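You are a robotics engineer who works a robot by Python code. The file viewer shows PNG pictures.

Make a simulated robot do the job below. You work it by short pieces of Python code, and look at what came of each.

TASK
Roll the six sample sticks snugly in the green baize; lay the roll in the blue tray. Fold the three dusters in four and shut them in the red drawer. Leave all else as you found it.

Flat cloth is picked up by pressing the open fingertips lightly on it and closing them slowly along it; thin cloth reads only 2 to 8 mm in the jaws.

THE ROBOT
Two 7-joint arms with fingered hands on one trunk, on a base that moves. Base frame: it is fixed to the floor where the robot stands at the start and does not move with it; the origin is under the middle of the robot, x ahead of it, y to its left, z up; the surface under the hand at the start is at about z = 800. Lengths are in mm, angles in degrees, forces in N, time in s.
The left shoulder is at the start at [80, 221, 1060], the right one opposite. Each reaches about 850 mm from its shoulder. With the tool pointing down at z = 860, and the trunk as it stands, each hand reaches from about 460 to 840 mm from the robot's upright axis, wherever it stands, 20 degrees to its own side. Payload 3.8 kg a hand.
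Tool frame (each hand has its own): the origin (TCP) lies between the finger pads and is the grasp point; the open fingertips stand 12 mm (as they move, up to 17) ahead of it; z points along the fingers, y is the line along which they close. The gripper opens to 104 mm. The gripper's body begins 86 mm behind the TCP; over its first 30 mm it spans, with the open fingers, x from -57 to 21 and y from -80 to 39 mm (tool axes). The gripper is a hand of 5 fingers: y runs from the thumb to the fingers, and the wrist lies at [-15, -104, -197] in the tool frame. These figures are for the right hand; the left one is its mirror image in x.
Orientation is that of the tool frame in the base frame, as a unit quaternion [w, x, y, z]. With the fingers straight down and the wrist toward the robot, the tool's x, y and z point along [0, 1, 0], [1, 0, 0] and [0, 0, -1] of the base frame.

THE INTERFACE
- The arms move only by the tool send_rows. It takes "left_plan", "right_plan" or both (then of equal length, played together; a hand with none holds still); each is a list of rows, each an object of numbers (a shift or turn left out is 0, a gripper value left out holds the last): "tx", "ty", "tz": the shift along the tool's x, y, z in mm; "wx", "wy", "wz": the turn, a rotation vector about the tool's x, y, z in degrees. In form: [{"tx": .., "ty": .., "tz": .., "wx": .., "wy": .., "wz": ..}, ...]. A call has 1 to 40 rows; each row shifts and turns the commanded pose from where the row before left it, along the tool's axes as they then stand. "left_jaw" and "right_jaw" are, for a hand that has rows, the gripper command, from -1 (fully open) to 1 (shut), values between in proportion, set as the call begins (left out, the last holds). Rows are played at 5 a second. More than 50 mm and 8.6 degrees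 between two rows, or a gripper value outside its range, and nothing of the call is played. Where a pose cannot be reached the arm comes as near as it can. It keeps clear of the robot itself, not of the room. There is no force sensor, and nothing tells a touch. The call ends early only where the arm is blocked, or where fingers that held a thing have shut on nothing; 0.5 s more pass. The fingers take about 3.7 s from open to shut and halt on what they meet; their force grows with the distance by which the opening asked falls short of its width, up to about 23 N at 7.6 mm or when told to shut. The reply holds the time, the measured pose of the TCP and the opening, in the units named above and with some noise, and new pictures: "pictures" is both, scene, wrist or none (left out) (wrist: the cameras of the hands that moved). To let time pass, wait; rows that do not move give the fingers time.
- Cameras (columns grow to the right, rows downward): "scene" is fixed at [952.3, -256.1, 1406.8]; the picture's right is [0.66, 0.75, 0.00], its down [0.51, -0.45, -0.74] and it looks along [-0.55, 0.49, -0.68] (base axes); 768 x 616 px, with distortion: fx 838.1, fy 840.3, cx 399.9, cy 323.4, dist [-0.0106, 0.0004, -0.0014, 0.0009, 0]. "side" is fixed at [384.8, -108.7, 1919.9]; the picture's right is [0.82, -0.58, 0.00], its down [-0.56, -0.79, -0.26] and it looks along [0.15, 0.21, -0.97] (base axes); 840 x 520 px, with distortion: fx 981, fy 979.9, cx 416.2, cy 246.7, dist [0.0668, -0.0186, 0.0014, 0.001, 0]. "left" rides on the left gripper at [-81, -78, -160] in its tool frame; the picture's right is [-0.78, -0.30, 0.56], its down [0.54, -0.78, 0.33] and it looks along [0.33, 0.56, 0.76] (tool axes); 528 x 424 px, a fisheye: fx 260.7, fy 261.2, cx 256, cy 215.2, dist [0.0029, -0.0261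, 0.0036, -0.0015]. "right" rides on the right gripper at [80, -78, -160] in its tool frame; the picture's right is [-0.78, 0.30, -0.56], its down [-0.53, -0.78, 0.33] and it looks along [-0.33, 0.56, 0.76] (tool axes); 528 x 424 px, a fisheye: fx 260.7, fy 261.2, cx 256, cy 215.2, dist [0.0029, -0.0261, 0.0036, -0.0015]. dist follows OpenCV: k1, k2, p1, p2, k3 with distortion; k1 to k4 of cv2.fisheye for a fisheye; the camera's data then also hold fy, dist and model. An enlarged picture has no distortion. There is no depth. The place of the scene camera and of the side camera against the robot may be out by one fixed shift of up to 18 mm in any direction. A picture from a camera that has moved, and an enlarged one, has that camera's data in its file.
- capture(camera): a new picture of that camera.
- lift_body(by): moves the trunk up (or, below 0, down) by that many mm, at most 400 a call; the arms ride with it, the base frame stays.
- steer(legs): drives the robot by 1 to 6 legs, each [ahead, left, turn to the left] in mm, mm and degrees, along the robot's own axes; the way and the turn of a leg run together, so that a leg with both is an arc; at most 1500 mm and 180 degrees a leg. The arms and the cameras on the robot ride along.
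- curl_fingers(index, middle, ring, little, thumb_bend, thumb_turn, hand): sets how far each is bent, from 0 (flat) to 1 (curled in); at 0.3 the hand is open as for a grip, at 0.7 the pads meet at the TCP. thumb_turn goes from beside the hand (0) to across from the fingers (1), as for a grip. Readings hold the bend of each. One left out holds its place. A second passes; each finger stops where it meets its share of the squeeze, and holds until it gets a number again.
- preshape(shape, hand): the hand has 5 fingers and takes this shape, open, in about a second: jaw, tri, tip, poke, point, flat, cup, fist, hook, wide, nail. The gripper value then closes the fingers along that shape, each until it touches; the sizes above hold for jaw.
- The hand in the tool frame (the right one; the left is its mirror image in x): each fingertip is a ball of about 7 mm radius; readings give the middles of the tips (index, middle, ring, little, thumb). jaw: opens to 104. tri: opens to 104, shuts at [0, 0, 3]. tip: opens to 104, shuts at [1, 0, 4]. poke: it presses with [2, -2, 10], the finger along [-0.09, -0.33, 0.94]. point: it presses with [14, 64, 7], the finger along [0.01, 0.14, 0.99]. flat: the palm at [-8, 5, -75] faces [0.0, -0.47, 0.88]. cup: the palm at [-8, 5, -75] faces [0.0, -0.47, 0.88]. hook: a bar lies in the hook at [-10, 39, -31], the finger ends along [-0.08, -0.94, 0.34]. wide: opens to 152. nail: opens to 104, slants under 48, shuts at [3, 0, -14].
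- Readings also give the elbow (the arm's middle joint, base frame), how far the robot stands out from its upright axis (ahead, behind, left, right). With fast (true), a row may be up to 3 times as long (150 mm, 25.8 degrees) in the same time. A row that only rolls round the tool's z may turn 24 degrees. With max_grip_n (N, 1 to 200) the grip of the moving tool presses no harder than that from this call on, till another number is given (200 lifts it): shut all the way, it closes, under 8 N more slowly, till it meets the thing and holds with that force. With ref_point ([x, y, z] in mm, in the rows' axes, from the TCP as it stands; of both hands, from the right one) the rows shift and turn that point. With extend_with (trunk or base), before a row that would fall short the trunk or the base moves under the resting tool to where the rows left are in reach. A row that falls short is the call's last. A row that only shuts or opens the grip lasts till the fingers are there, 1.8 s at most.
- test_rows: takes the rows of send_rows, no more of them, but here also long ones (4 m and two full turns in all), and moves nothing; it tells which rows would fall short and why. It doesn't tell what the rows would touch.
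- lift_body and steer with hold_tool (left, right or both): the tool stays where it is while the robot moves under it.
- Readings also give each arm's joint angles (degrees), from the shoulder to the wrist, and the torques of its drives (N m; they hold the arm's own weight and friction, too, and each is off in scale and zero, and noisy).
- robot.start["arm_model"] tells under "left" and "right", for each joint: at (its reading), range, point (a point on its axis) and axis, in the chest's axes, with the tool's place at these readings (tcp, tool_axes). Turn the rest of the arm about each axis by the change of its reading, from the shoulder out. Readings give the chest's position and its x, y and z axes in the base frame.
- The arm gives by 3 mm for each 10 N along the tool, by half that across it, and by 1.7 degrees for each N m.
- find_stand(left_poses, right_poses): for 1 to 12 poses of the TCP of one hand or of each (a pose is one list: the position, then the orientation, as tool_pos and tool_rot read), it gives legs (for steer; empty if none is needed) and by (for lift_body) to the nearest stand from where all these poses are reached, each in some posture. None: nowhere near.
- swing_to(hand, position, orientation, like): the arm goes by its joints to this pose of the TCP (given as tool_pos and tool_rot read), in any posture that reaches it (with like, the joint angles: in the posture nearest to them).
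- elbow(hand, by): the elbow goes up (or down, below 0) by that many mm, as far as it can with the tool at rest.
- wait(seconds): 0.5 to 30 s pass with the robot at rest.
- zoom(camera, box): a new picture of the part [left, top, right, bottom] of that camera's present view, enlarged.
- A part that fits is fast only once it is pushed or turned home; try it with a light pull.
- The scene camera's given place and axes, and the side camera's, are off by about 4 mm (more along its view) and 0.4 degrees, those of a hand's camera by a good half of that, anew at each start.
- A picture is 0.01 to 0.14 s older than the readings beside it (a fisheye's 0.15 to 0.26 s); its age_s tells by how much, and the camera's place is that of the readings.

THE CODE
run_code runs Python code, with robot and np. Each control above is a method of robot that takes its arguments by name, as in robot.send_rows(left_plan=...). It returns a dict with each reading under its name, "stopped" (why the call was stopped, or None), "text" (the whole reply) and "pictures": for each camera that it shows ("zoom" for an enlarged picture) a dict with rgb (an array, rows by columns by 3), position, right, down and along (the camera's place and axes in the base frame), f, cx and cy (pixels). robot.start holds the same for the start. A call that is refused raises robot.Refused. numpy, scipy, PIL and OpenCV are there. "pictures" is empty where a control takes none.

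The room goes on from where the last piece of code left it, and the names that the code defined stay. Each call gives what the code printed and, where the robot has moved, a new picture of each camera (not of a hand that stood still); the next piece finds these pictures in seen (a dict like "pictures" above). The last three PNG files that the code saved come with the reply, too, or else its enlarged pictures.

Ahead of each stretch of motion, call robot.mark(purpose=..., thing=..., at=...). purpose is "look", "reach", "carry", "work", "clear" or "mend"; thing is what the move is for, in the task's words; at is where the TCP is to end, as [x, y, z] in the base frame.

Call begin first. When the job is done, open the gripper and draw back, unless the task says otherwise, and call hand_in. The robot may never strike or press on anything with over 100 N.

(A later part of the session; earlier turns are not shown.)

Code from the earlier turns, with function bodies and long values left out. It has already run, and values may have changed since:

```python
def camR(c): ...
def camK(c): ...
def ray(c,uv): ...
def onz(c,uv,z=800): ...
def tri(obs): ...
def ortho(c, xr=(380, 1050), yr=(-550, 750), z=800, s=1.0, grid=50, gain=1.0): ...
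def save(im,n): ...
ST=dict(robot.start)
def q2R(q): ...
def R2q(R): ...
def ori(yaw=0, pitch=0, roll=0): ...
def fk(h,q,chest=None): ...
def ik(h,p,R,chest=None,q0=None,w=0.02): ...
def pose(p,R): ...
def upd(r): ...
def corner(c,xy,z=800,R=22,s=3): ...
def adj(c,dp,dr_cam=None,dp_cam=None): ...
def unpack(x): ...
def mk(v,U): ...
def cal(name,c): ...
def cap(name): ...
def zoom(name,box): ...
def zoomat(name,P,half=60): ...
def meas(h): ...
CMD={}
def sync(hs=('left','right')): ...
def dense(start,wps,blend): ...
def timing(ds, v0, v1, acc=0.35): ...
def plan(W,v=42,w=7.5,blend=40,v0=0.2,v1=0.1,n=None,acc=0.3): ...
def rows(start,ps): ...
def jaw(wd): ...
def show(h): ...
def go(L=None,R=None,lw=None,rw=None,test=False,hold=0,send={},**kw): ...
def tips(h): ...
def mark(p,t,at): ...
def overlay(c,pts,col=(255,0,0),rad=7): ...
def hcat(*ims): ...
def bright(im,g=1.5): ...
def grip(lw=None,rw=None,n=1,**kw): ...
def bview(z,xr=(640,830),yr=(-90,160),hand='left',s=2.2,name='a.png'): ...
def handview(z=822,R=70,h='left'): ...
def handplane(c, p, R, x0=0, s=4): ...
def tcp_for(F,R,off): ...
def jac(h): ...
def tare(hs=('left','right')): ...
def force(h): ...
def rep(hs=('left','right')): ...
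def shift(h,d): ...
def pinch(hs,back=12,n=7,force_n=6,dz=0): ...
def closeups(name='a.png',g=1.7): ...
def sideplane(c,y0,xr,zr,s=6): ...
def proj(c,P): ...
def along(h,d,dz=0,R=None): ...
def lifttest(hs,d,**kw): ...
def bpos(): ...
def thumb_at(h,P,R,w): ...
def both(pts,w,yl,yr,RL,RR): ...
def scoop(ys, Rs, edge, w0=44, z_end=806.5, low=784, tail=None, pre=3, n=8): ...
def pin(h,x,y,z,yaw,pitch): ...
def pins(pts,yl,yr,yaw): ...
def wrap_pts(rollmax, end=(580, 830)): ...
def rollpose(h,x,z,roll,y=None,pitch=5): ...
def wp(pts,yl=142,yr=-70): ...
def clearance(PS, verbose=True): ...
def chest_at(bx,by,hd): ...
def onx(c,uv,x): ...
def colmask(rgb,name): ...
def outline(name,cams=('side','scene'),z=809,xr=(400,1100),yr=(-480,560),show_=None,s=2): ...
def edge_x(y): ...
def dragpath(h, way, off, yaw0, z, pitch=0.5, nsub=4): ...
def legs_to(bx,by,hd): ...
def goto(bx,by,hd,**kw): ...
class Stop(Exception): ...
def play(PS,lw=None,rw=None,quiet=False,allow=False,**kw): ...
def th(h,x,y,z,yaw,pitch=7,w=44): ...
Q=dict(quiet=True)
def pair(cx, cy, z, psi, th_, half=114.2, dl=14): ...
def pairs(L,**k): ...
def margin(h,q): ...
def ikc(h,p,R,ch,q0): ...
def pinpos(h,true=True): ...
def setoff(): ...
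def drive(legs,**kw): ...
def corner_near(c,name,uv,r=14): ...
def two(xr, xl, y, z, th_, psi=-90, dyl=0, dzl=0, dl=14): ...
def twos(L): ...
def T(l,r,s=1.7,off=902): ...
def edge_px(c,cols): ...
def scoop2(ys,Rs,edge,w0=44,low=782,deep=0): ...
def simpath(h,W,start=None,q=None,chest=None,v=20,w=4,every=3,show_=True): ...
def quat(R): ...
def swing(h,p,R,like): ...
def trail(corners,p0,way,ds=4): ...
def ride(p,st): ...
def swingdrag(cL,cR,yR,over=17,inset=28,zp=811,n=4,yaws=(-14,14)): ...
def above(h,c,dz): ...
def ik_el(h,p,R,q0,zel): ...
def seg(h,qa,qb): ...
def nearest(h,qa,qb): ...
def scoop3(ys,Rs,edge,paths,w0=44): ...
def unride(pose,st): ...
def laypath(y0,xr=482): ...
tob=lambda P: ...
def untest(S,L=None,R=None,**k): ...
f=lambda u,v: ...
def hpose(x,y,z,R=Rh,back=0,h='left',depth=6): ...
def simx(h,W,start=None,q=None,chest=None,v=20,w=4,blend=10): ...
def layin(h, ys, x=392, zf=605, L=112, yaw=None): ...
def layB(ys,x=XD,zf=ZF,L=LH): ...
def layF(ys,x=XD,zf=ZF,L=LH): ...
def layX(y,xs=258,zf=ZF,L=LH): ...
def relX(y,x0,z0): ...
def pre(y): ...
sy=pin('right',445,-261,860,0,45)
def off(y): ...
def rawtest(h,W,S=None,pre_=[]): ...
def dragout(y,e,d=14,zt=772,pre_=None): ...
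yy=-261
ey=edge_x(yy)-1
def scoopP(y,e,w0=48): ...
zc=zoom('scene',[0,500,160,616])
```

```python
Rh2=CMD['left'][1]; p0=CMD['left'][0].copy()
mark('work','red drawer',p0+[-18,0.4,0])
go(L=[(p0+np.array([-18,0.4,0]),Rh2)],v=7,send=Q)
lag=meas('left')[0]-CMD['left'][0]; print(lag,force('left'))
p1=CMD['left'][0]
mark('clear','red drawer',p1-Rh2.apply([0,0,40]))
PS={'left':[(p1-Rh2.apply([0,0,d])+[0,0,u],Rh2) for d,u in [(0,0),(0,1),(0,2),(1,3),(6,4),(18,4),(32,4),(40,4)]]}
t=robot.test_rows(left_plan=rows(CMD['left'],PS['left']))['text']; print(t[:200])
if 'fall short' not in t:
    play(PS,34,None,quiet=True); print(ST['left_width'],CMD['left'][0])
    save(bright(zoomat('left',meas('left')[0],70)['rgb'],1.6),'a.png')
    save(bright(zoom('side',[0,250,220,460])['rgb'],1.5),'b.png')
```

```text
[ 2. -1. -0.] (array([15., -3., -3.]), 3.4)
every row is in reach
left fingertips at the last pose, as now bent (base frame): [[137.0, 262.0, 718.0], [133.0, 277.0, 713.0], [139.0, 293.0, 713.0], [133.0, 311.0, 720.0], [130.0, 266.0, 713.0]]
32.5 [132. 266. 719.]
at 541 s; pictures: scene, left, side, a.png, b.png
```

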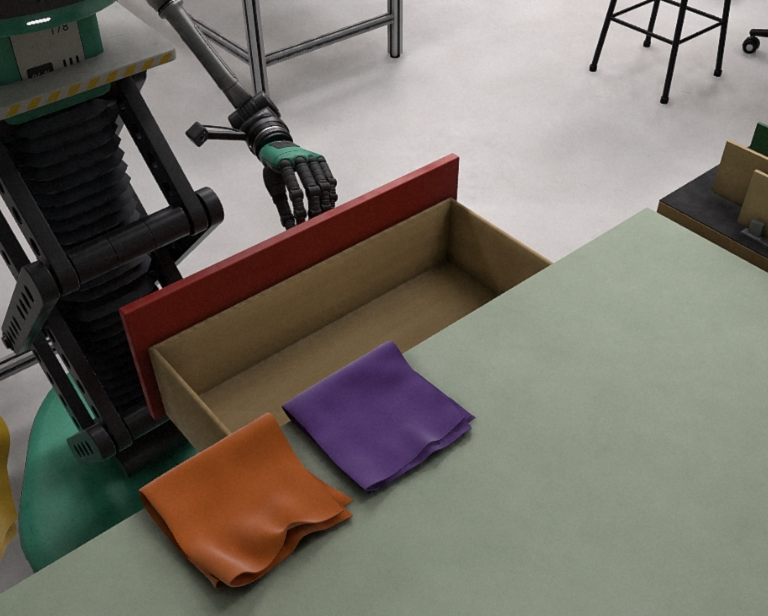

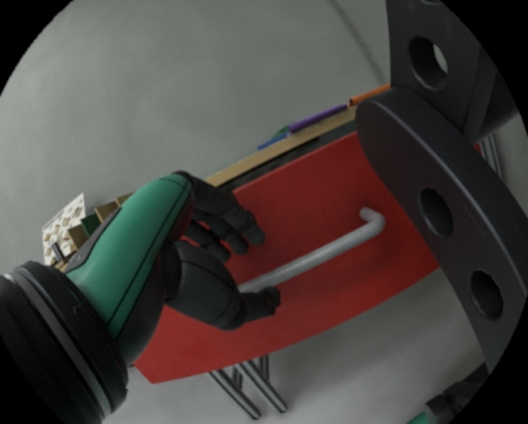

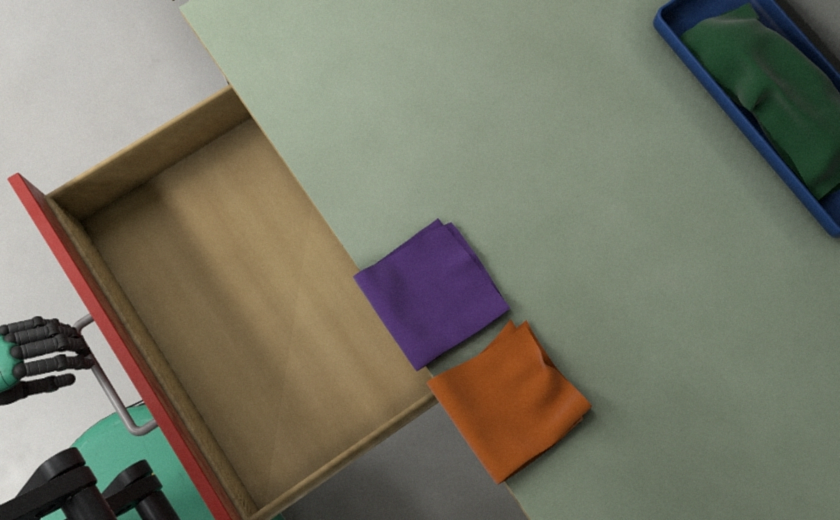

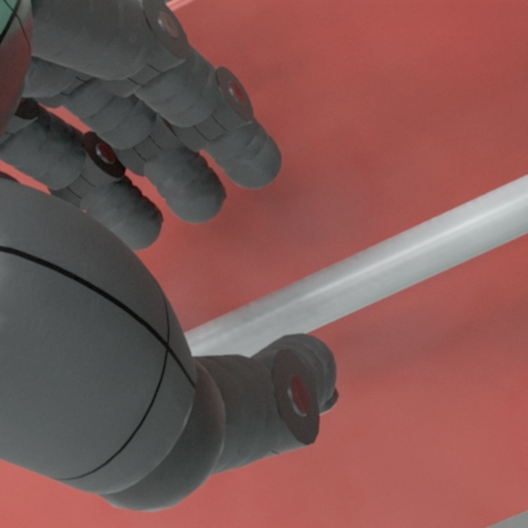

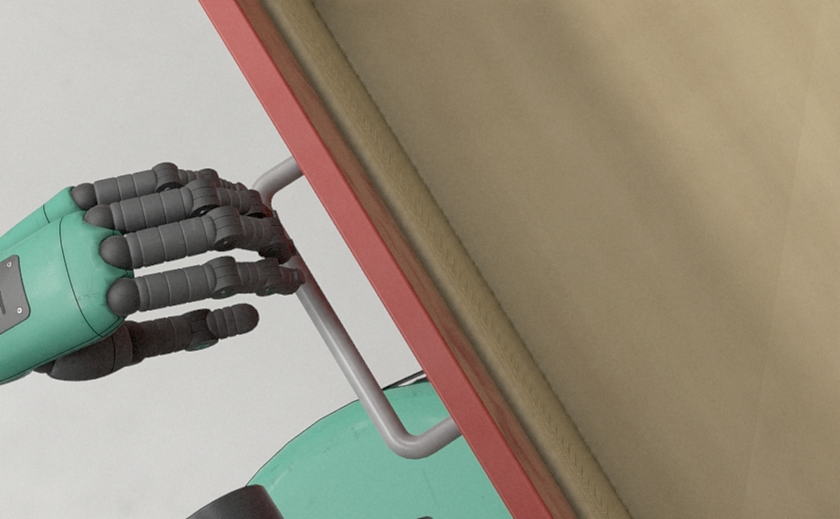

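```python
S4=(-41,257,0)
mark('carry','yellow duster',ride(CMD['right'][0],S4))
r=goto(*S4); sync()
print(ST['robot x, y, heading'],pinpos('right'),CMD['left'][0],ST['right_joint angles'])
za=zoom('scene',[100,150,560,520]); save(bright(za['rgb'],1.5),'a.png')
zs=zoom('side',[0,80,520,520]); save(bright(zs['rgb'],1.5),'b.png')
save(bright(zoomat('right',pinpos('right')-[0,0,55],110)['rgb'],1.6),'c.png')
```

```text
base [-41.7, 252.5, 0.0] chest [-46.6, 252.5, 1205.0] [400.0, 350.0, 350.0, 370.0] [('left', array([137., 476., 719.])), ('right', array([346., -52., 860.]))]
[-41.7, 252.5, 0.0] [347. -51. 860.] [137. 476. 719.] [-42.2, 16.1, 13.2, 128.6, -16.5, -1.5, 37.2]
at 544 s; pictures: scene, right, left, side, a.png, b.png, c.png
```

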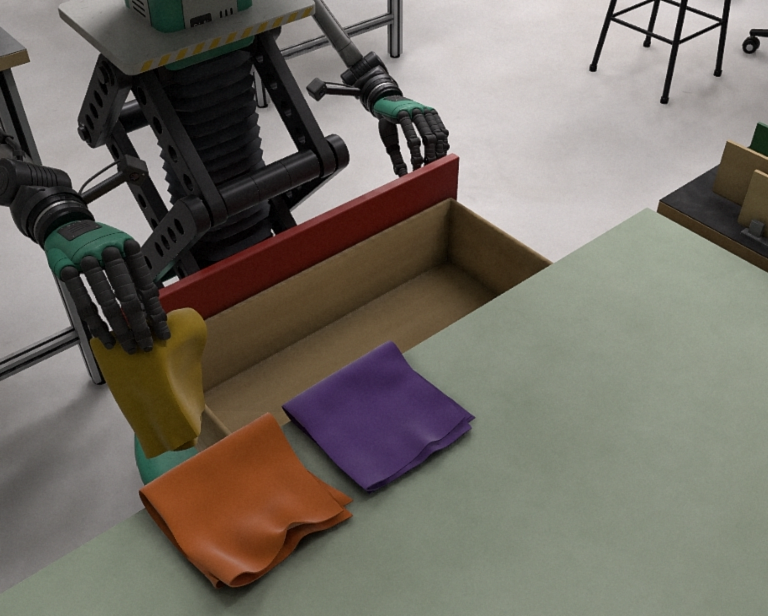

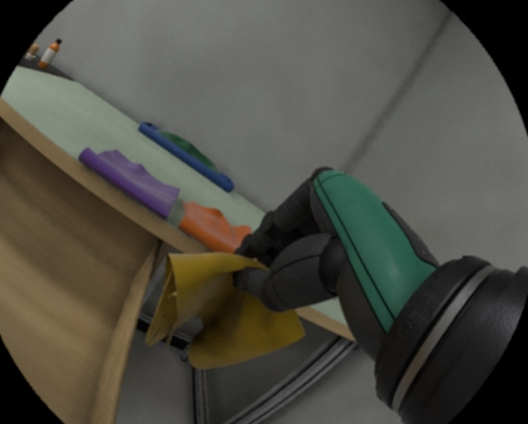

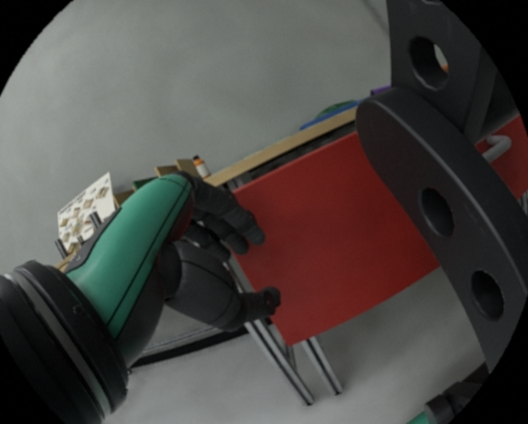

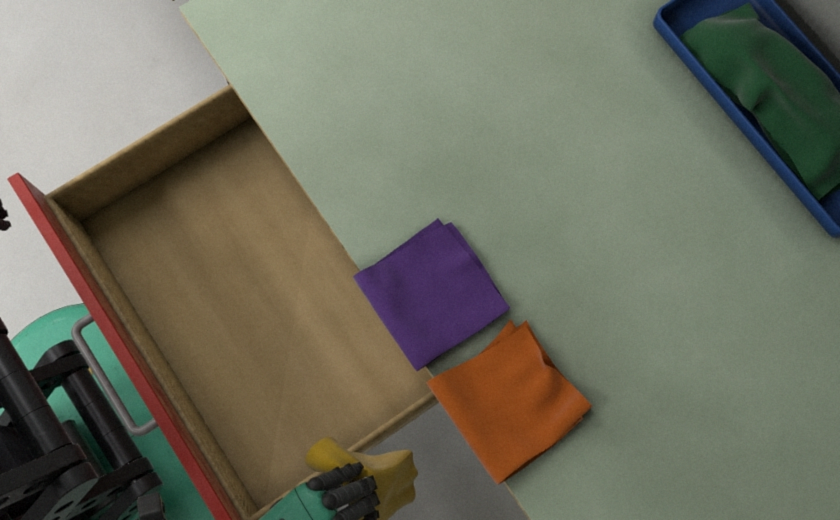

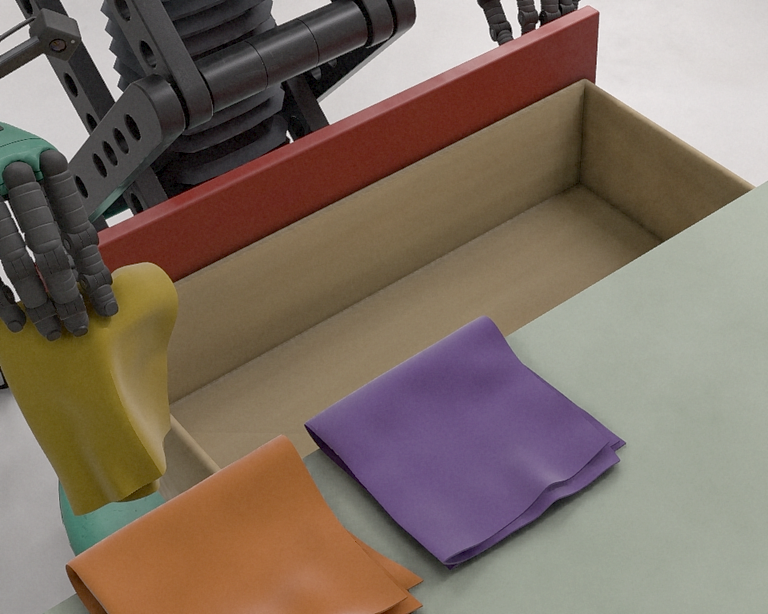

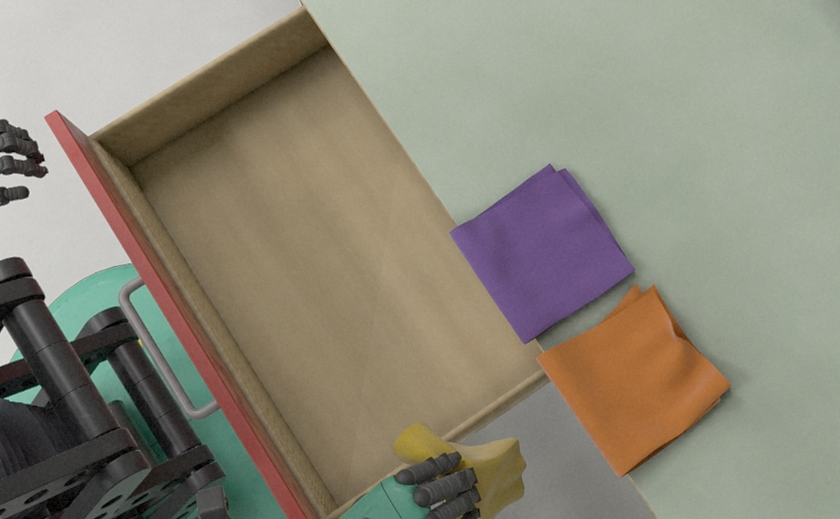

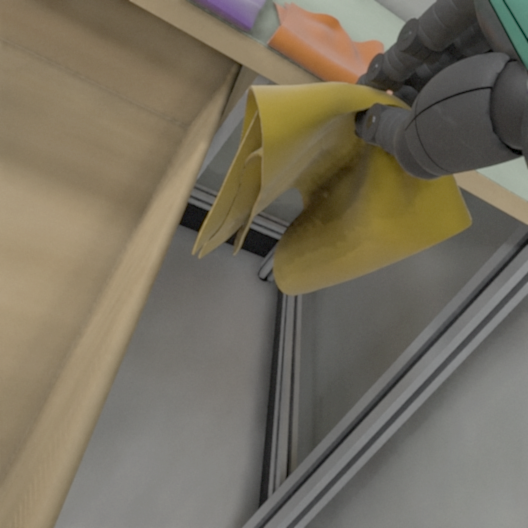

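```python
np.set_printoptions(precision=1,suppress=True)
print('floor corner',tri([(zs,(132,166)),(za,(581,184))]),'rim',tri([(zs,(94,139)),(za,(585,85))]),'face',tri([(zs,(56,111)),(za,(598,12))]))
W=[pin('right',335,150,850,0,28),pin('right',285,335,805,0,0),pin('right',270,356,765,0,-8)]
simx('right',W); t=go(R=W,v=30,test=True)
if 'fall short' not in t:
    mark('carry','yellow duster',W[-1][0])
    go(R=W,v=30,send=Q); print(ST['right_joint angles'],ST['right_elbow'])
    za=zoom('scene',[270,140,560,380]); save(bright(za['rgb'],1.5),'a.png')
    zs=zoom('side',[0,80,380,400]); save(bright(zs['rgb'],1.5),'b.png')
    zr=zoomat('right',pinpos('right')-[0,0,55],100); save(bright(zr['rgb'],1.7),'c.png')
```

```text
floor corner (array([222.2, 474.1, 608.3]), [0.4, 0.4]) rim (array([216. , 478.2, 713.9]), [0.8, 0.8]) face (array([207.1, 498.1, 776.2]), [1.2, 1.2])
right q [-14.5 -21.  -41.3 103.2 -44.2 -75.5  32.5] err 0.0 margin 2.0 elbow min [-191.2  -53.7  943.7] max [-74.4 154.9 989.5] end [-74.4 154.7 943.7]
18 every row is in reach
right fingertips at the last pose, as now bent (base frame): [[274.0, 362.0, 761.0], [273.0, 343.0, 760.0], [272.0, 328.0, 765.0], [276.0, 313.0, 777.0], [260.0, 355.0, 764.0]]
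[8.8, -1.4, -58.2, 103.2, -22.1, -90.6, 55.3] [29.0, 66.3, 911.0]
at 549 s; pictures: scene, right, side, a.png, b.png, c.png
```

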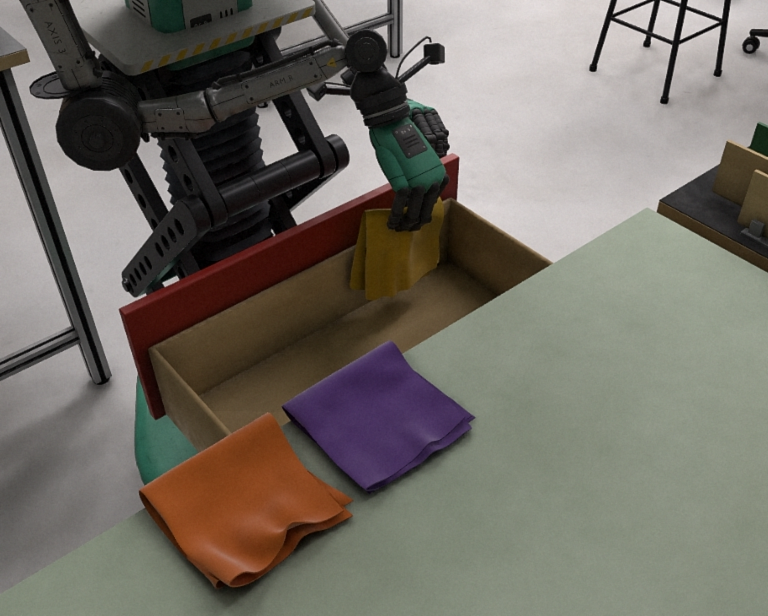

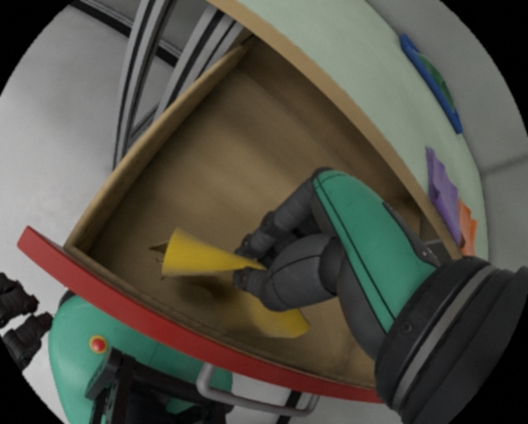

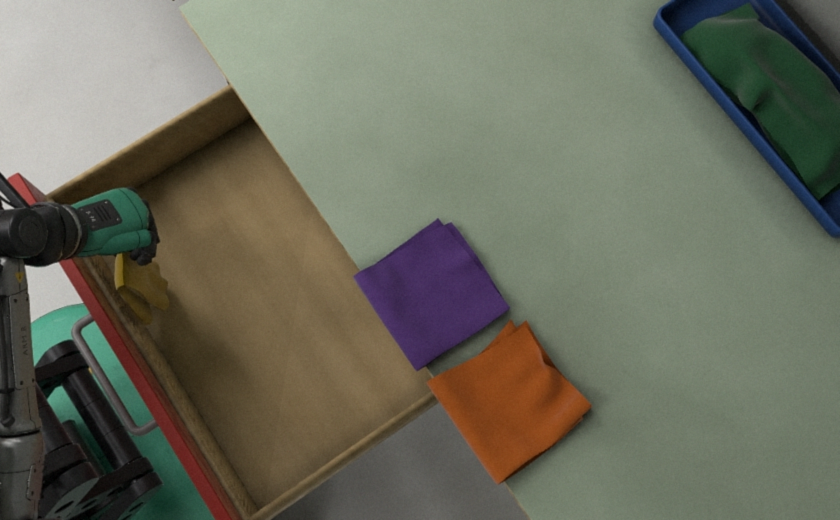

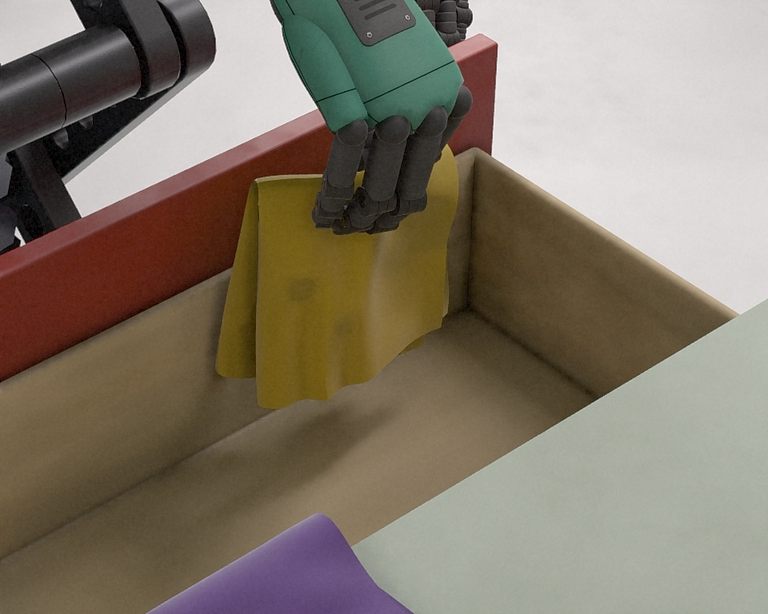

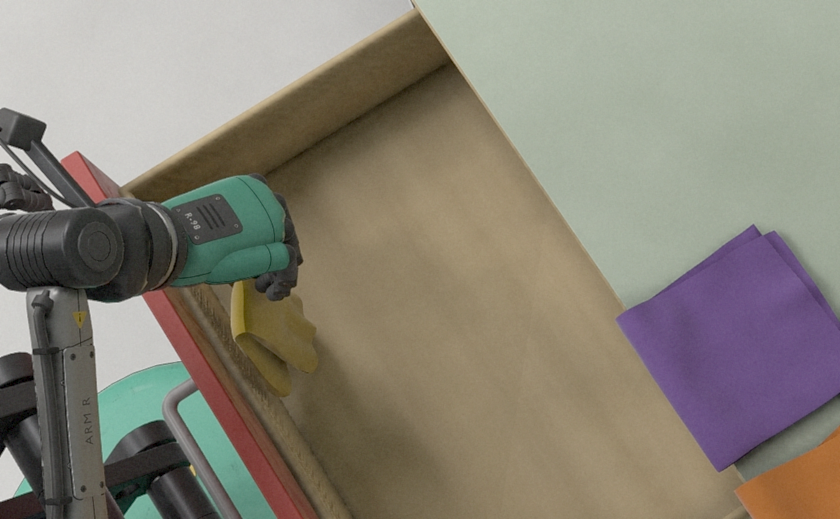

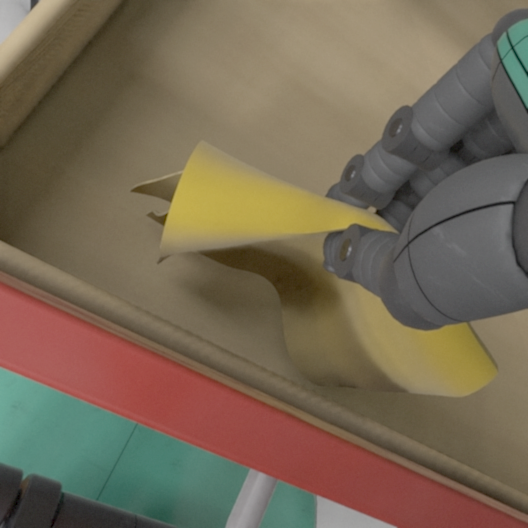

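```python
print('front',tri([(za,(264,408)),(zs,(313,372))]),'back',tri([(za,(219,376)),(zs,(284,396))]),'mid',tri([(za,(327,400)),(zs,(316,328))]),'top right',tri([(za,(258,179)),(zs,(240,335))]))
print(pinpos('right'))
```

```text
front (array([254.6, 285.5, 657. ]), [1.6, 1.6]) back (array([225.8, 278.9, 665.3]), [0.9, 0.9]) mid (array([275.7, 313.3, 661.1]), [0.7, 0.7]) top right (array([238.3, 298.3, 791.3]), [2.2, 2.2])
[270.  357.1 764.6]
at 549 s; pictures: none, as the robot has not moved
```

```python
np.set_printoptions(precision=0,suppress=True)
ZF=606
def layX(y,xs=266,zf=ZF,L=105):
    P=[(0,zf+L+2,-10),(29,zf+L-6,-15),(60,zf+L-27,-21),(88,zf+52,-26),(L+2,zf+28,-30)]
    return [pin('right',xs+d,y,z,0,p) for d,z,p in P]
W=layX(358,268); Wr=relX(358,375,634)
simx('right',W+Wr); t=go(R=W+Wr,v=20,blend=12,test=True)
if 'fall short' not in t:
    mark('carry','yellow duster',W[-1][0])
    go(R=W[:1],v=18,send=Q); go(R=W[1:],v=17,blend=15,send=Q); print(ST['right_joint angles'],ST['right_elbow'],pinpos('right'))
    zs=zoom('side',[40,80,420,400]); save(bright(zs['rgb'],1.5),'b.png')
    zr=zoomat('right',pinpos('right')-[45,0,20],110); save(bright(zr['rgb'],1.7),'c.png')
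    za=zoom('scene',[300,200,560,400]); save(bright(za['rgb'],1.5),'a.png')
```

```text
right q [ 22.  -6. -51.  79. -17. -74.  54.] err 0.0 margin 3.2 elbow min [ 26.  63. 911.] max [163. 150. 991.] end [ 96.  88. 932.]
18 every row is in reach
right fingertips at the last pose, as now bent (base frame): [[399.0, 364.0, 720.0], [398.0, 345.0, 719.0], [397.0, 330.0, 725.0], [400.0, 315.0, 736.0], [385.0, 357.0, 722.0]]
[46.5, -12.3, -70.9, 37.0, 31.9, -64.6, 53.5] [185.9, 123.0, 998.9] [374. 359. 634.]
at 553 s; pictures: scene, right, side, b.png, c.png, a.png
```

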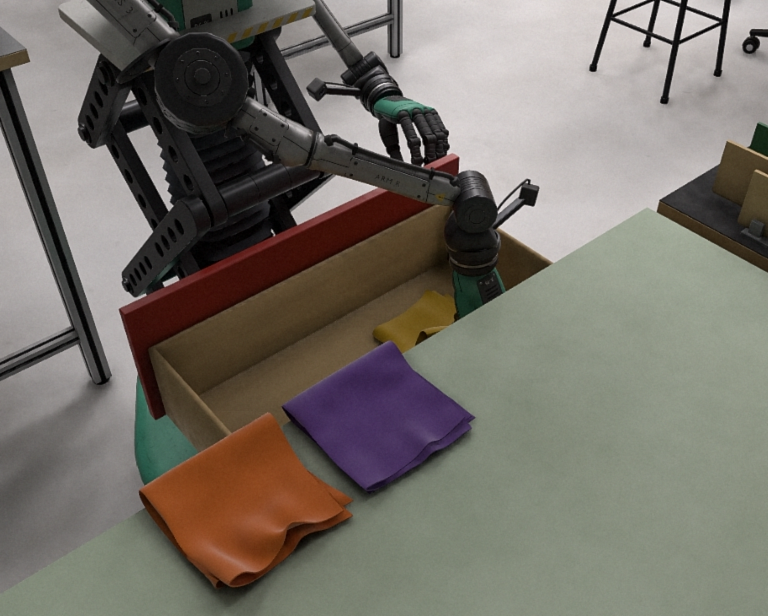

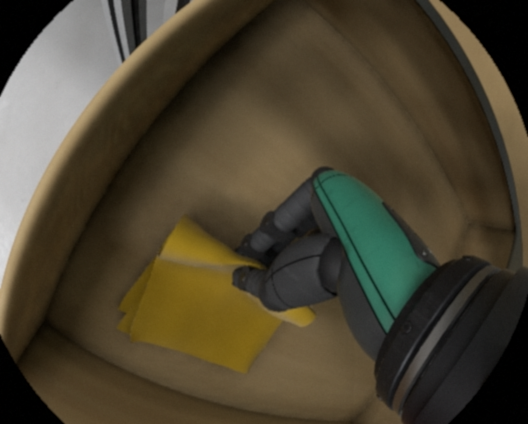

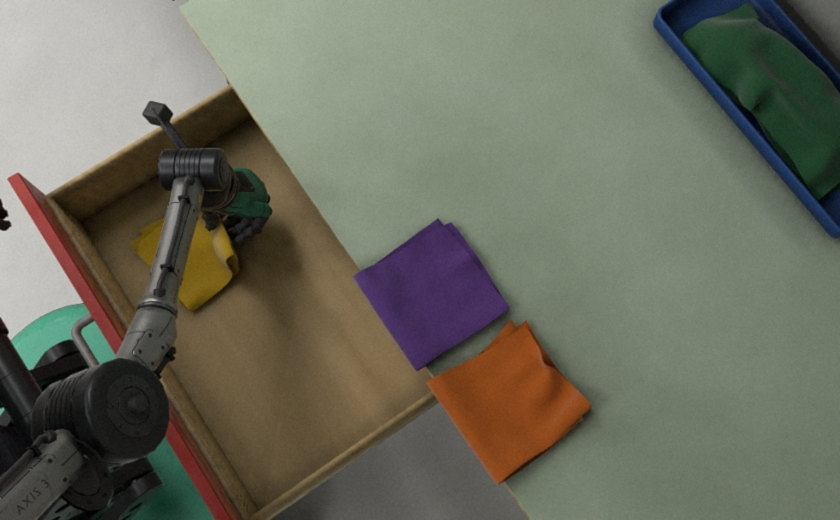

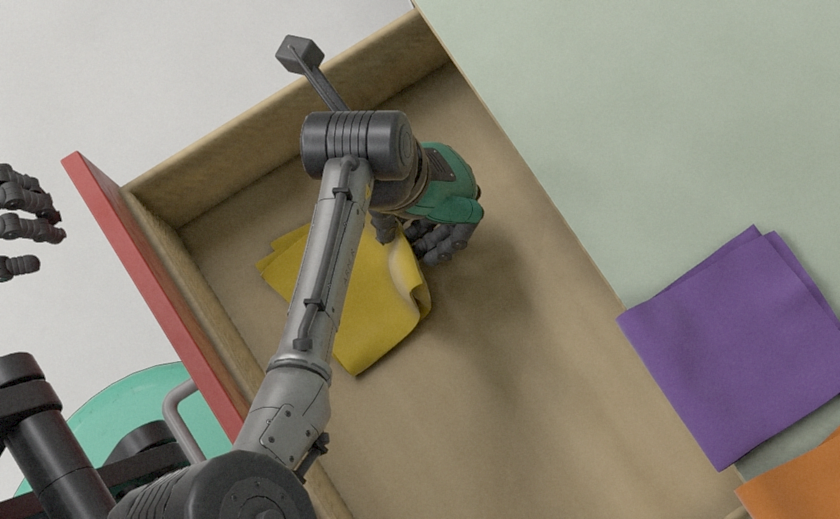

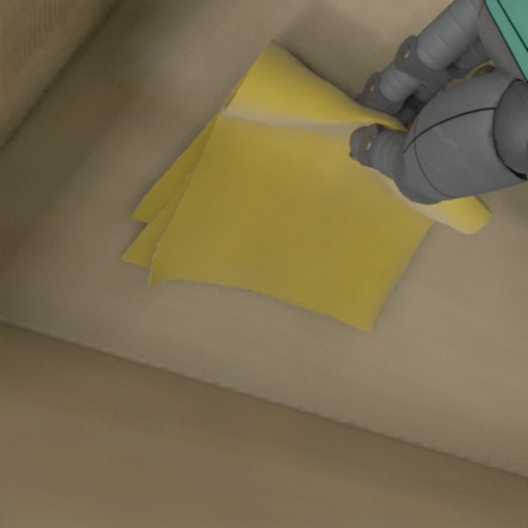

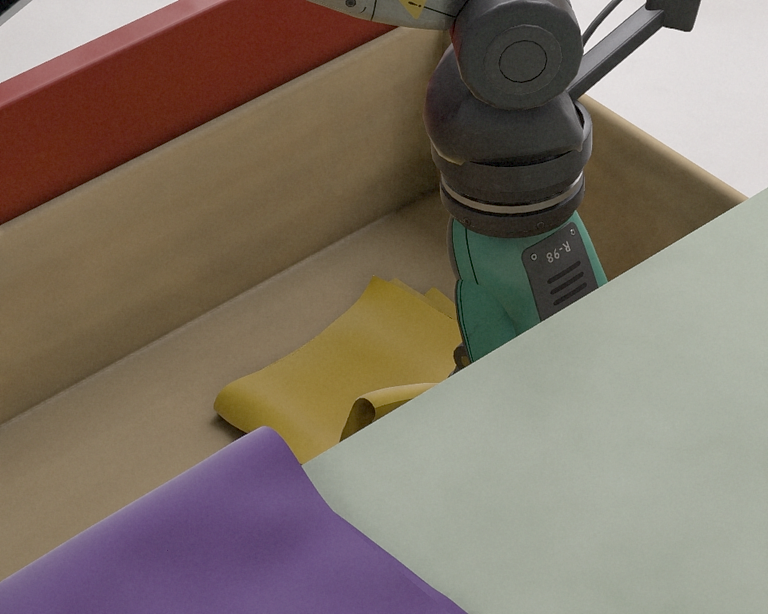

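```python
save(hcat(ortho(zr,xr=(200,440),yr=(240,480),z=608,s=2.8,gain=1.7,grid=20),ortho(zs,xr=(200,440),yr=(240,480),z=610,s=2.8,gain=1.7,grid=20)),'a.png')
```

```text
at 553 s; pictures: a.png
```

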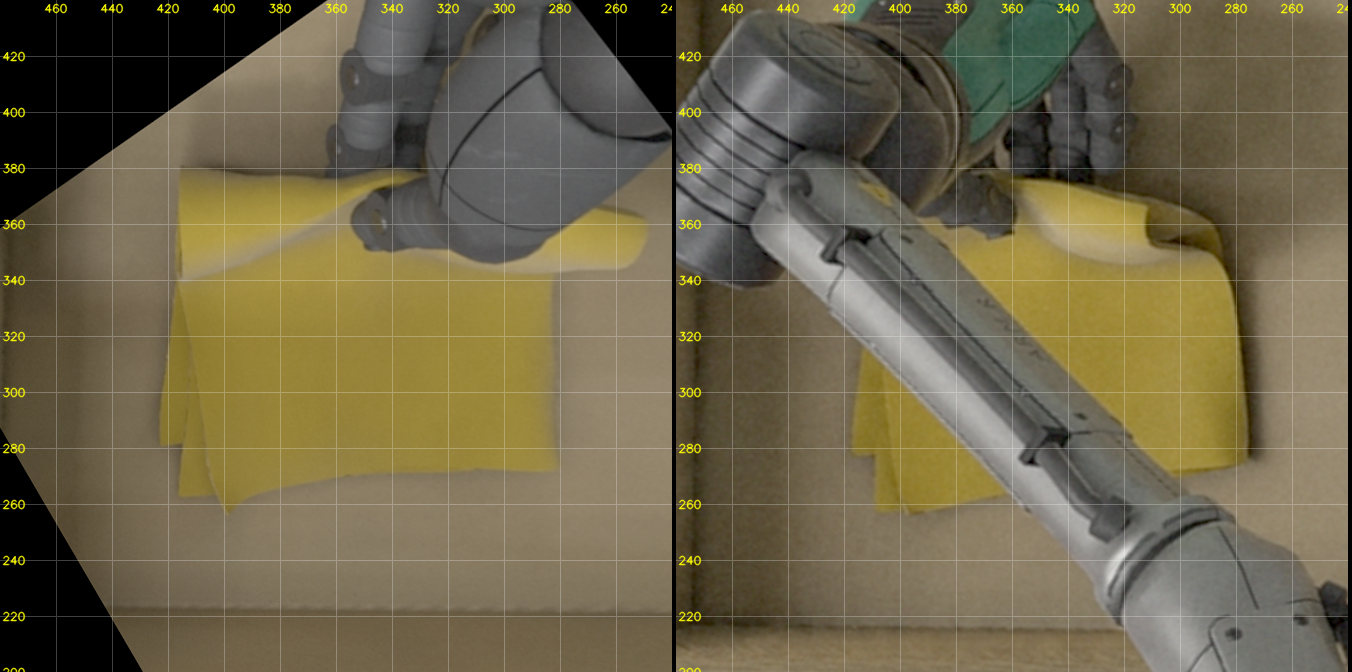

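```python
def relP(y,x0,z0): return [pin('right',x0+dx,y,z0+dz,0,p) for dx,dz,p in [(2,1,-30),(7,2,-30),(18,4,-28),(30,9,-25),(35,22,-21),(34,50,-15),(28,85,-8)]]
PS={'right':relP(358,375,634)}
t=robot.test_rows(right_plan=rows(CMD['right'],PS['right']))['text']; print(t[:200]); simx('right',PS['right'])
if 'fall short' not in t:
    mark('clear','yellow duster',PS['right'][-1][0])
    play(PS,None,40,quiet=True); print(ST['right_joint angles'],ST['right_width'])
    zs=zoom('side',[40,80,420,400]); zr=zoomat('right',(335,350,610),100)
    save(hcat(ortho(zr,xr=(200,440),yr=(240,480),z=608,s=2.8,gain=1.7,grid=20),ortho(zs,xr=(200,440),yr=(240,480),z=610,s=2.8,gain=1.7,grid=20)),'a.png')
    save(bright(zr['rgb'],1.7),'c.png')
```

```text
every row is in reach
right fingertips at the last pose, as now bent (base frame): [[406.0, 364.0, 715.0], [406.0, 348.0, 714.0], [405.0, 330.0, 719.0], [409.0, 315.0, 731.0], [393.0, 357.0, 718.0]]
right q [ 46.   3. -77.  74.  13. -75.  73.] err 0.0 margin 9.5 elbow min [188.  48. 984.] max [ 193.  129. 1005.] end [191.  48. 984.]
[54.8, 4.0, -88.6, 74.3, 22.1, -72.1, 81.6] 39.1
at 555 s; pictures: scene, right, side, a.png, c.png
```

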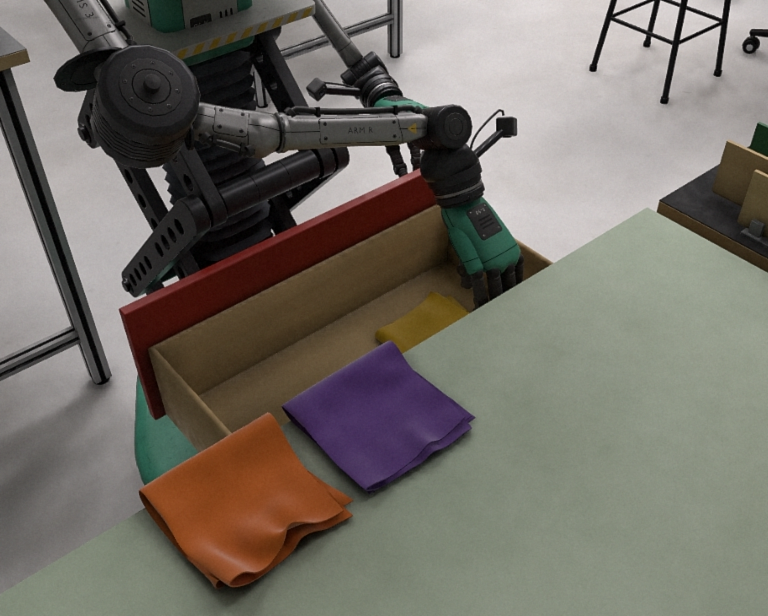

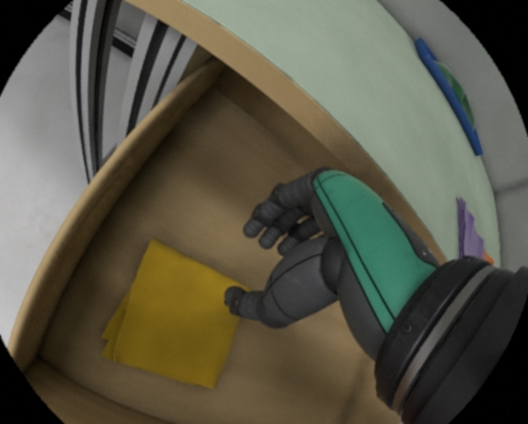

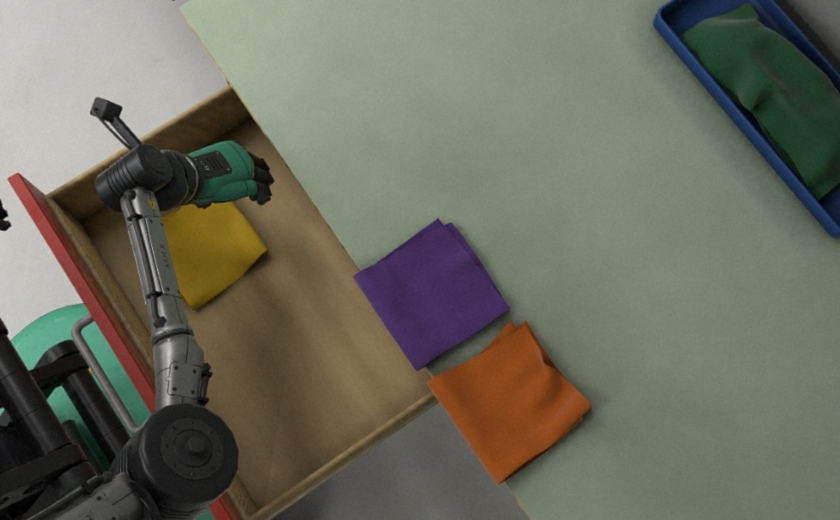

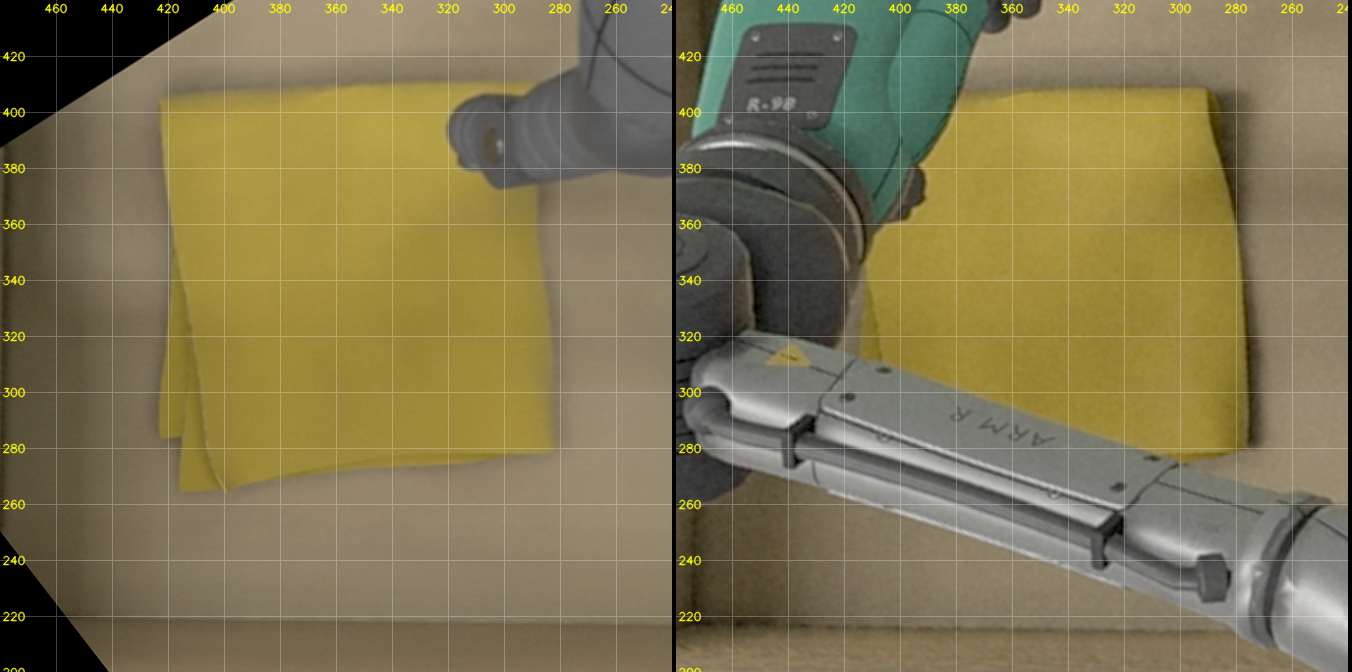

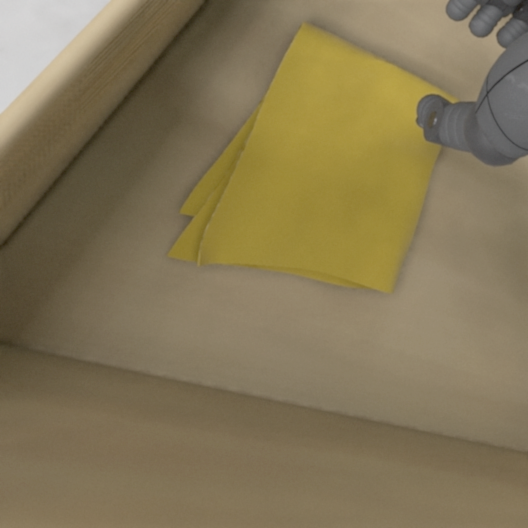

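```python
yp=76; ep=edge_x(yp)-1
W=[pin('right',400,310,790,0,8),th('right',420,115,828,0,40,48),th('right',440,yp,794,0,45,48),th('right',ep-18,yp,789,0,45,48)]
simx('right',W); t=go(R=W,blend=25,test=True); clearance(plan({'right':W},blend=25))
if 'fall short' not in t:
    mark('reach','purple duster',(ep,yp,816))
    go(R=W,rw=48,blend=25,v=40,send=Q); print(ST['right_joint angles'],ST['right_elbow'])
    save(bright(zoom('right',[140,150,320,330])['rgb'],1.5),'a.png')
    zs=zoom('side',[40,80,420,400]); save(ortho(zs,xr=(200,440),yr=(240,480),z=612,s=2.8,gain=1.7,grid=20),'b.png')
    save(ortho(cap('side'),xr=(430,640),yr=(-160,170),z=816,s=2.6,gain=1.3,grid=20),'c.png')
```

```text
right q [  56.   52. -103.  105.  -45.  -67.  122.] err 0.0 margin 25.5 elbow min [ 140. -186. 1014.] max [ 221.   36. 1075.] end [ 147. -179. 1068.]
12 every row is in reach
right fingertips at the last pose, as now bent (base frame): [[504.0, 82.0, 828.0], [503.0, 65.0, 827.0], [501.0, 48.0, 831.0], [494.0, 33.0, 841.0], [463.0, 76.0, 789.0]]
{'right': array([132., 152.,  87.,   5.,   8.,  27.,   3.])}
[54.7, 52.2, -101.5, 105.0, -45.5, -66.7, 121.1] [144.1, -179.1, 1067.2]
at 558 s; pictures: scene, right, side, a.png, b.png, c.png
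```

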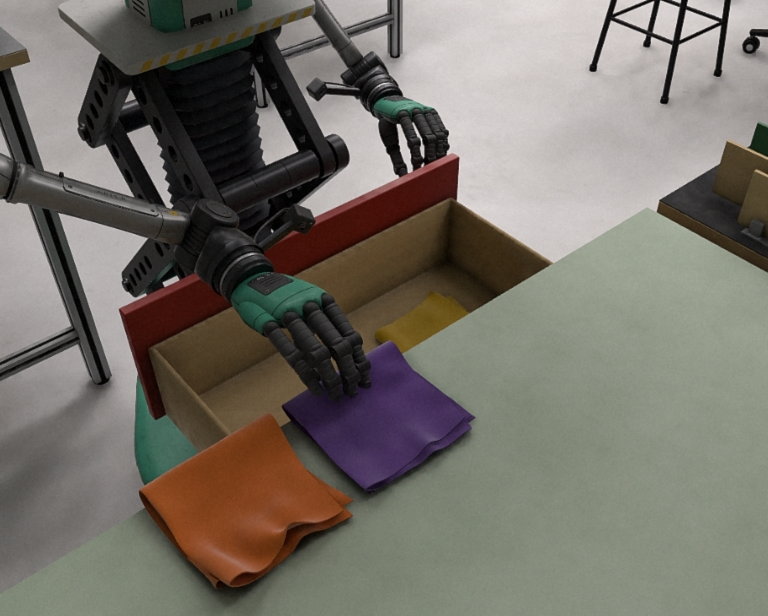

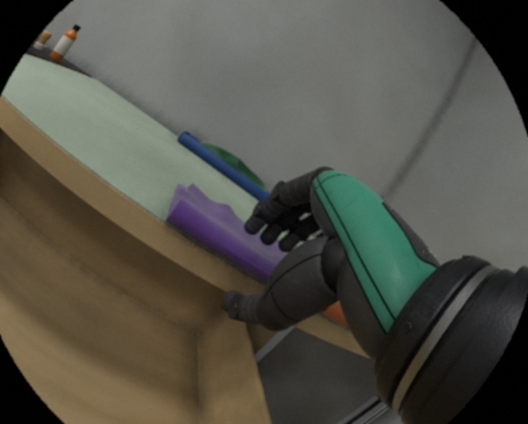

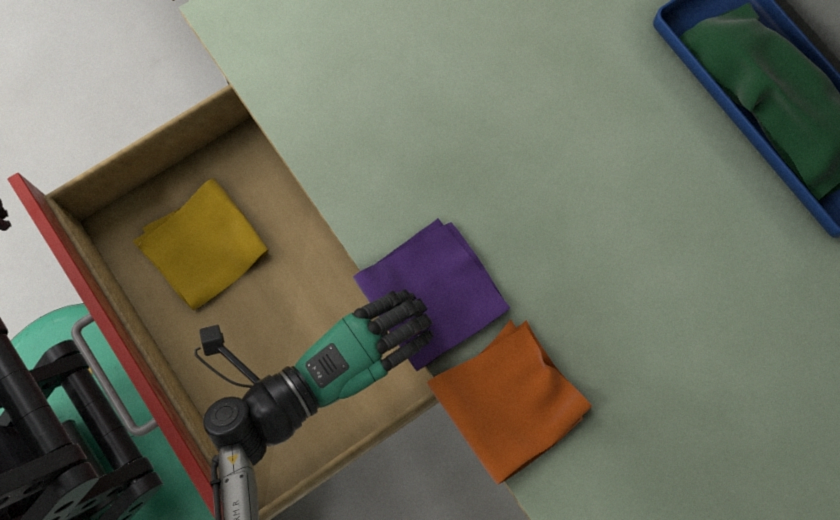

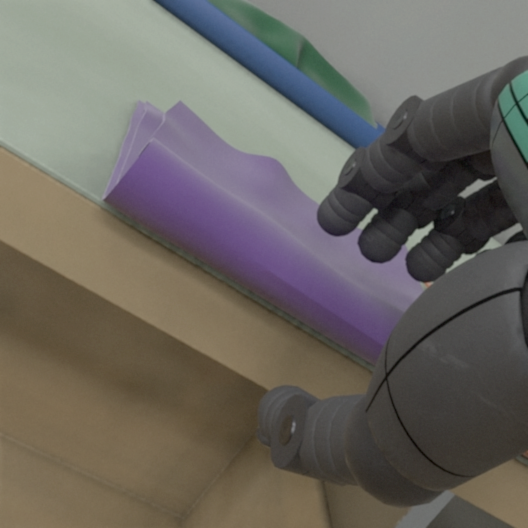

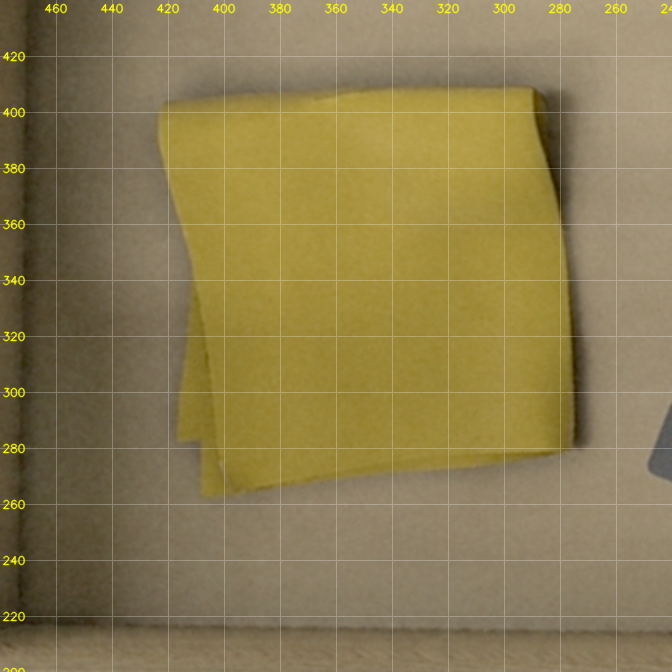

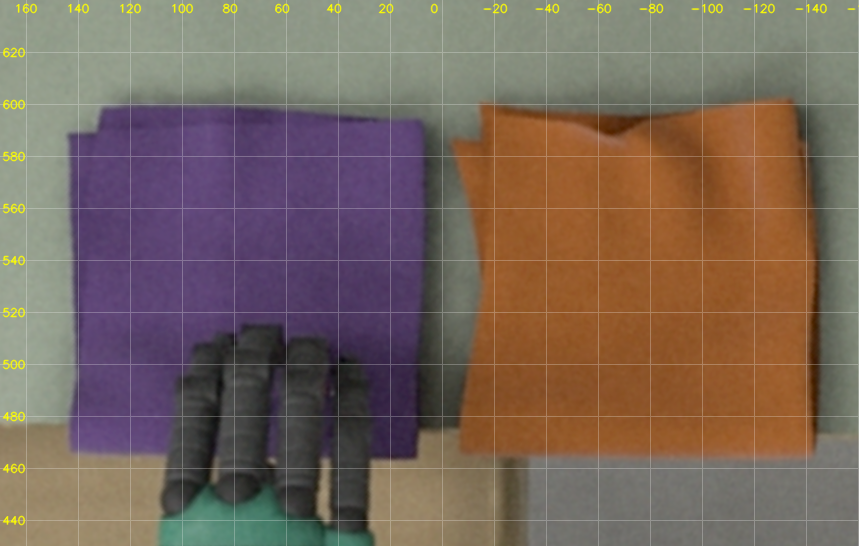

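```python
def dragout(y,e,d=12,zt=771):
    go(R=[th('right',e-15,y,zt,0,45,48)],v=10,send=Q)
    go(R=[th('right',e-15-d,y,zt,0,45,48)],v=7,send=Q); print('offset',meas('right')[0]-CMD['right'][0],ST['right_width'])
def scoopP(y,e,w0=48,x0=-27):
    R=ori(0,45)
    PS=[thumb_at('right',(e+dx,y,z),R,w0) for dx,z in [(x0+1,780),(x0+4,788),(-17,791)]]
    play({'right':PS},quiet=True)
    path=[(-13,794),(-11.5,798),(-10.5,801),(-9.5,804),(-8.5,806.5),(-7.5,808.5),(-6.5,810),(-6,811),(-5.5,811.5)]
    PS=[thumb_at('right',(e+dx,y,z),R,max(2,w0-28*(0.2*(i+1)+0.15))) for i,(dx,z) in enumerate(path)]; PS+=[PS[-1]]*2
    return play({'right':PS},None,0,quiet=True,max_grip_n=25)
mark('reach','purple duster',(ep,yp,816))
dragout(yp,ep,d=10)
o1=ortho(cap('side'),xr=(430,640),yr=(-30,170),z=816,s=2.6,gain=1.3,grid=20)
scoopP(yp,ep,x0=-25); print(ST['right_width'],pinpos('right'))
save(bright(zoom('right',[160,170,320,330])['rgb'],1.6),'a.png')
save(hcat(o1,ortho(cap('side'),xr=(430,640),yr=(-30,170),z=816,s=2.6,gain=1.3,grid=20)),'c.png')
```

```text
offset [-0.  1.  1.] 49.0
0.0 [477.  78. 819.]
at 566 s; pictures: scene, right, side, a.png, c.png
```

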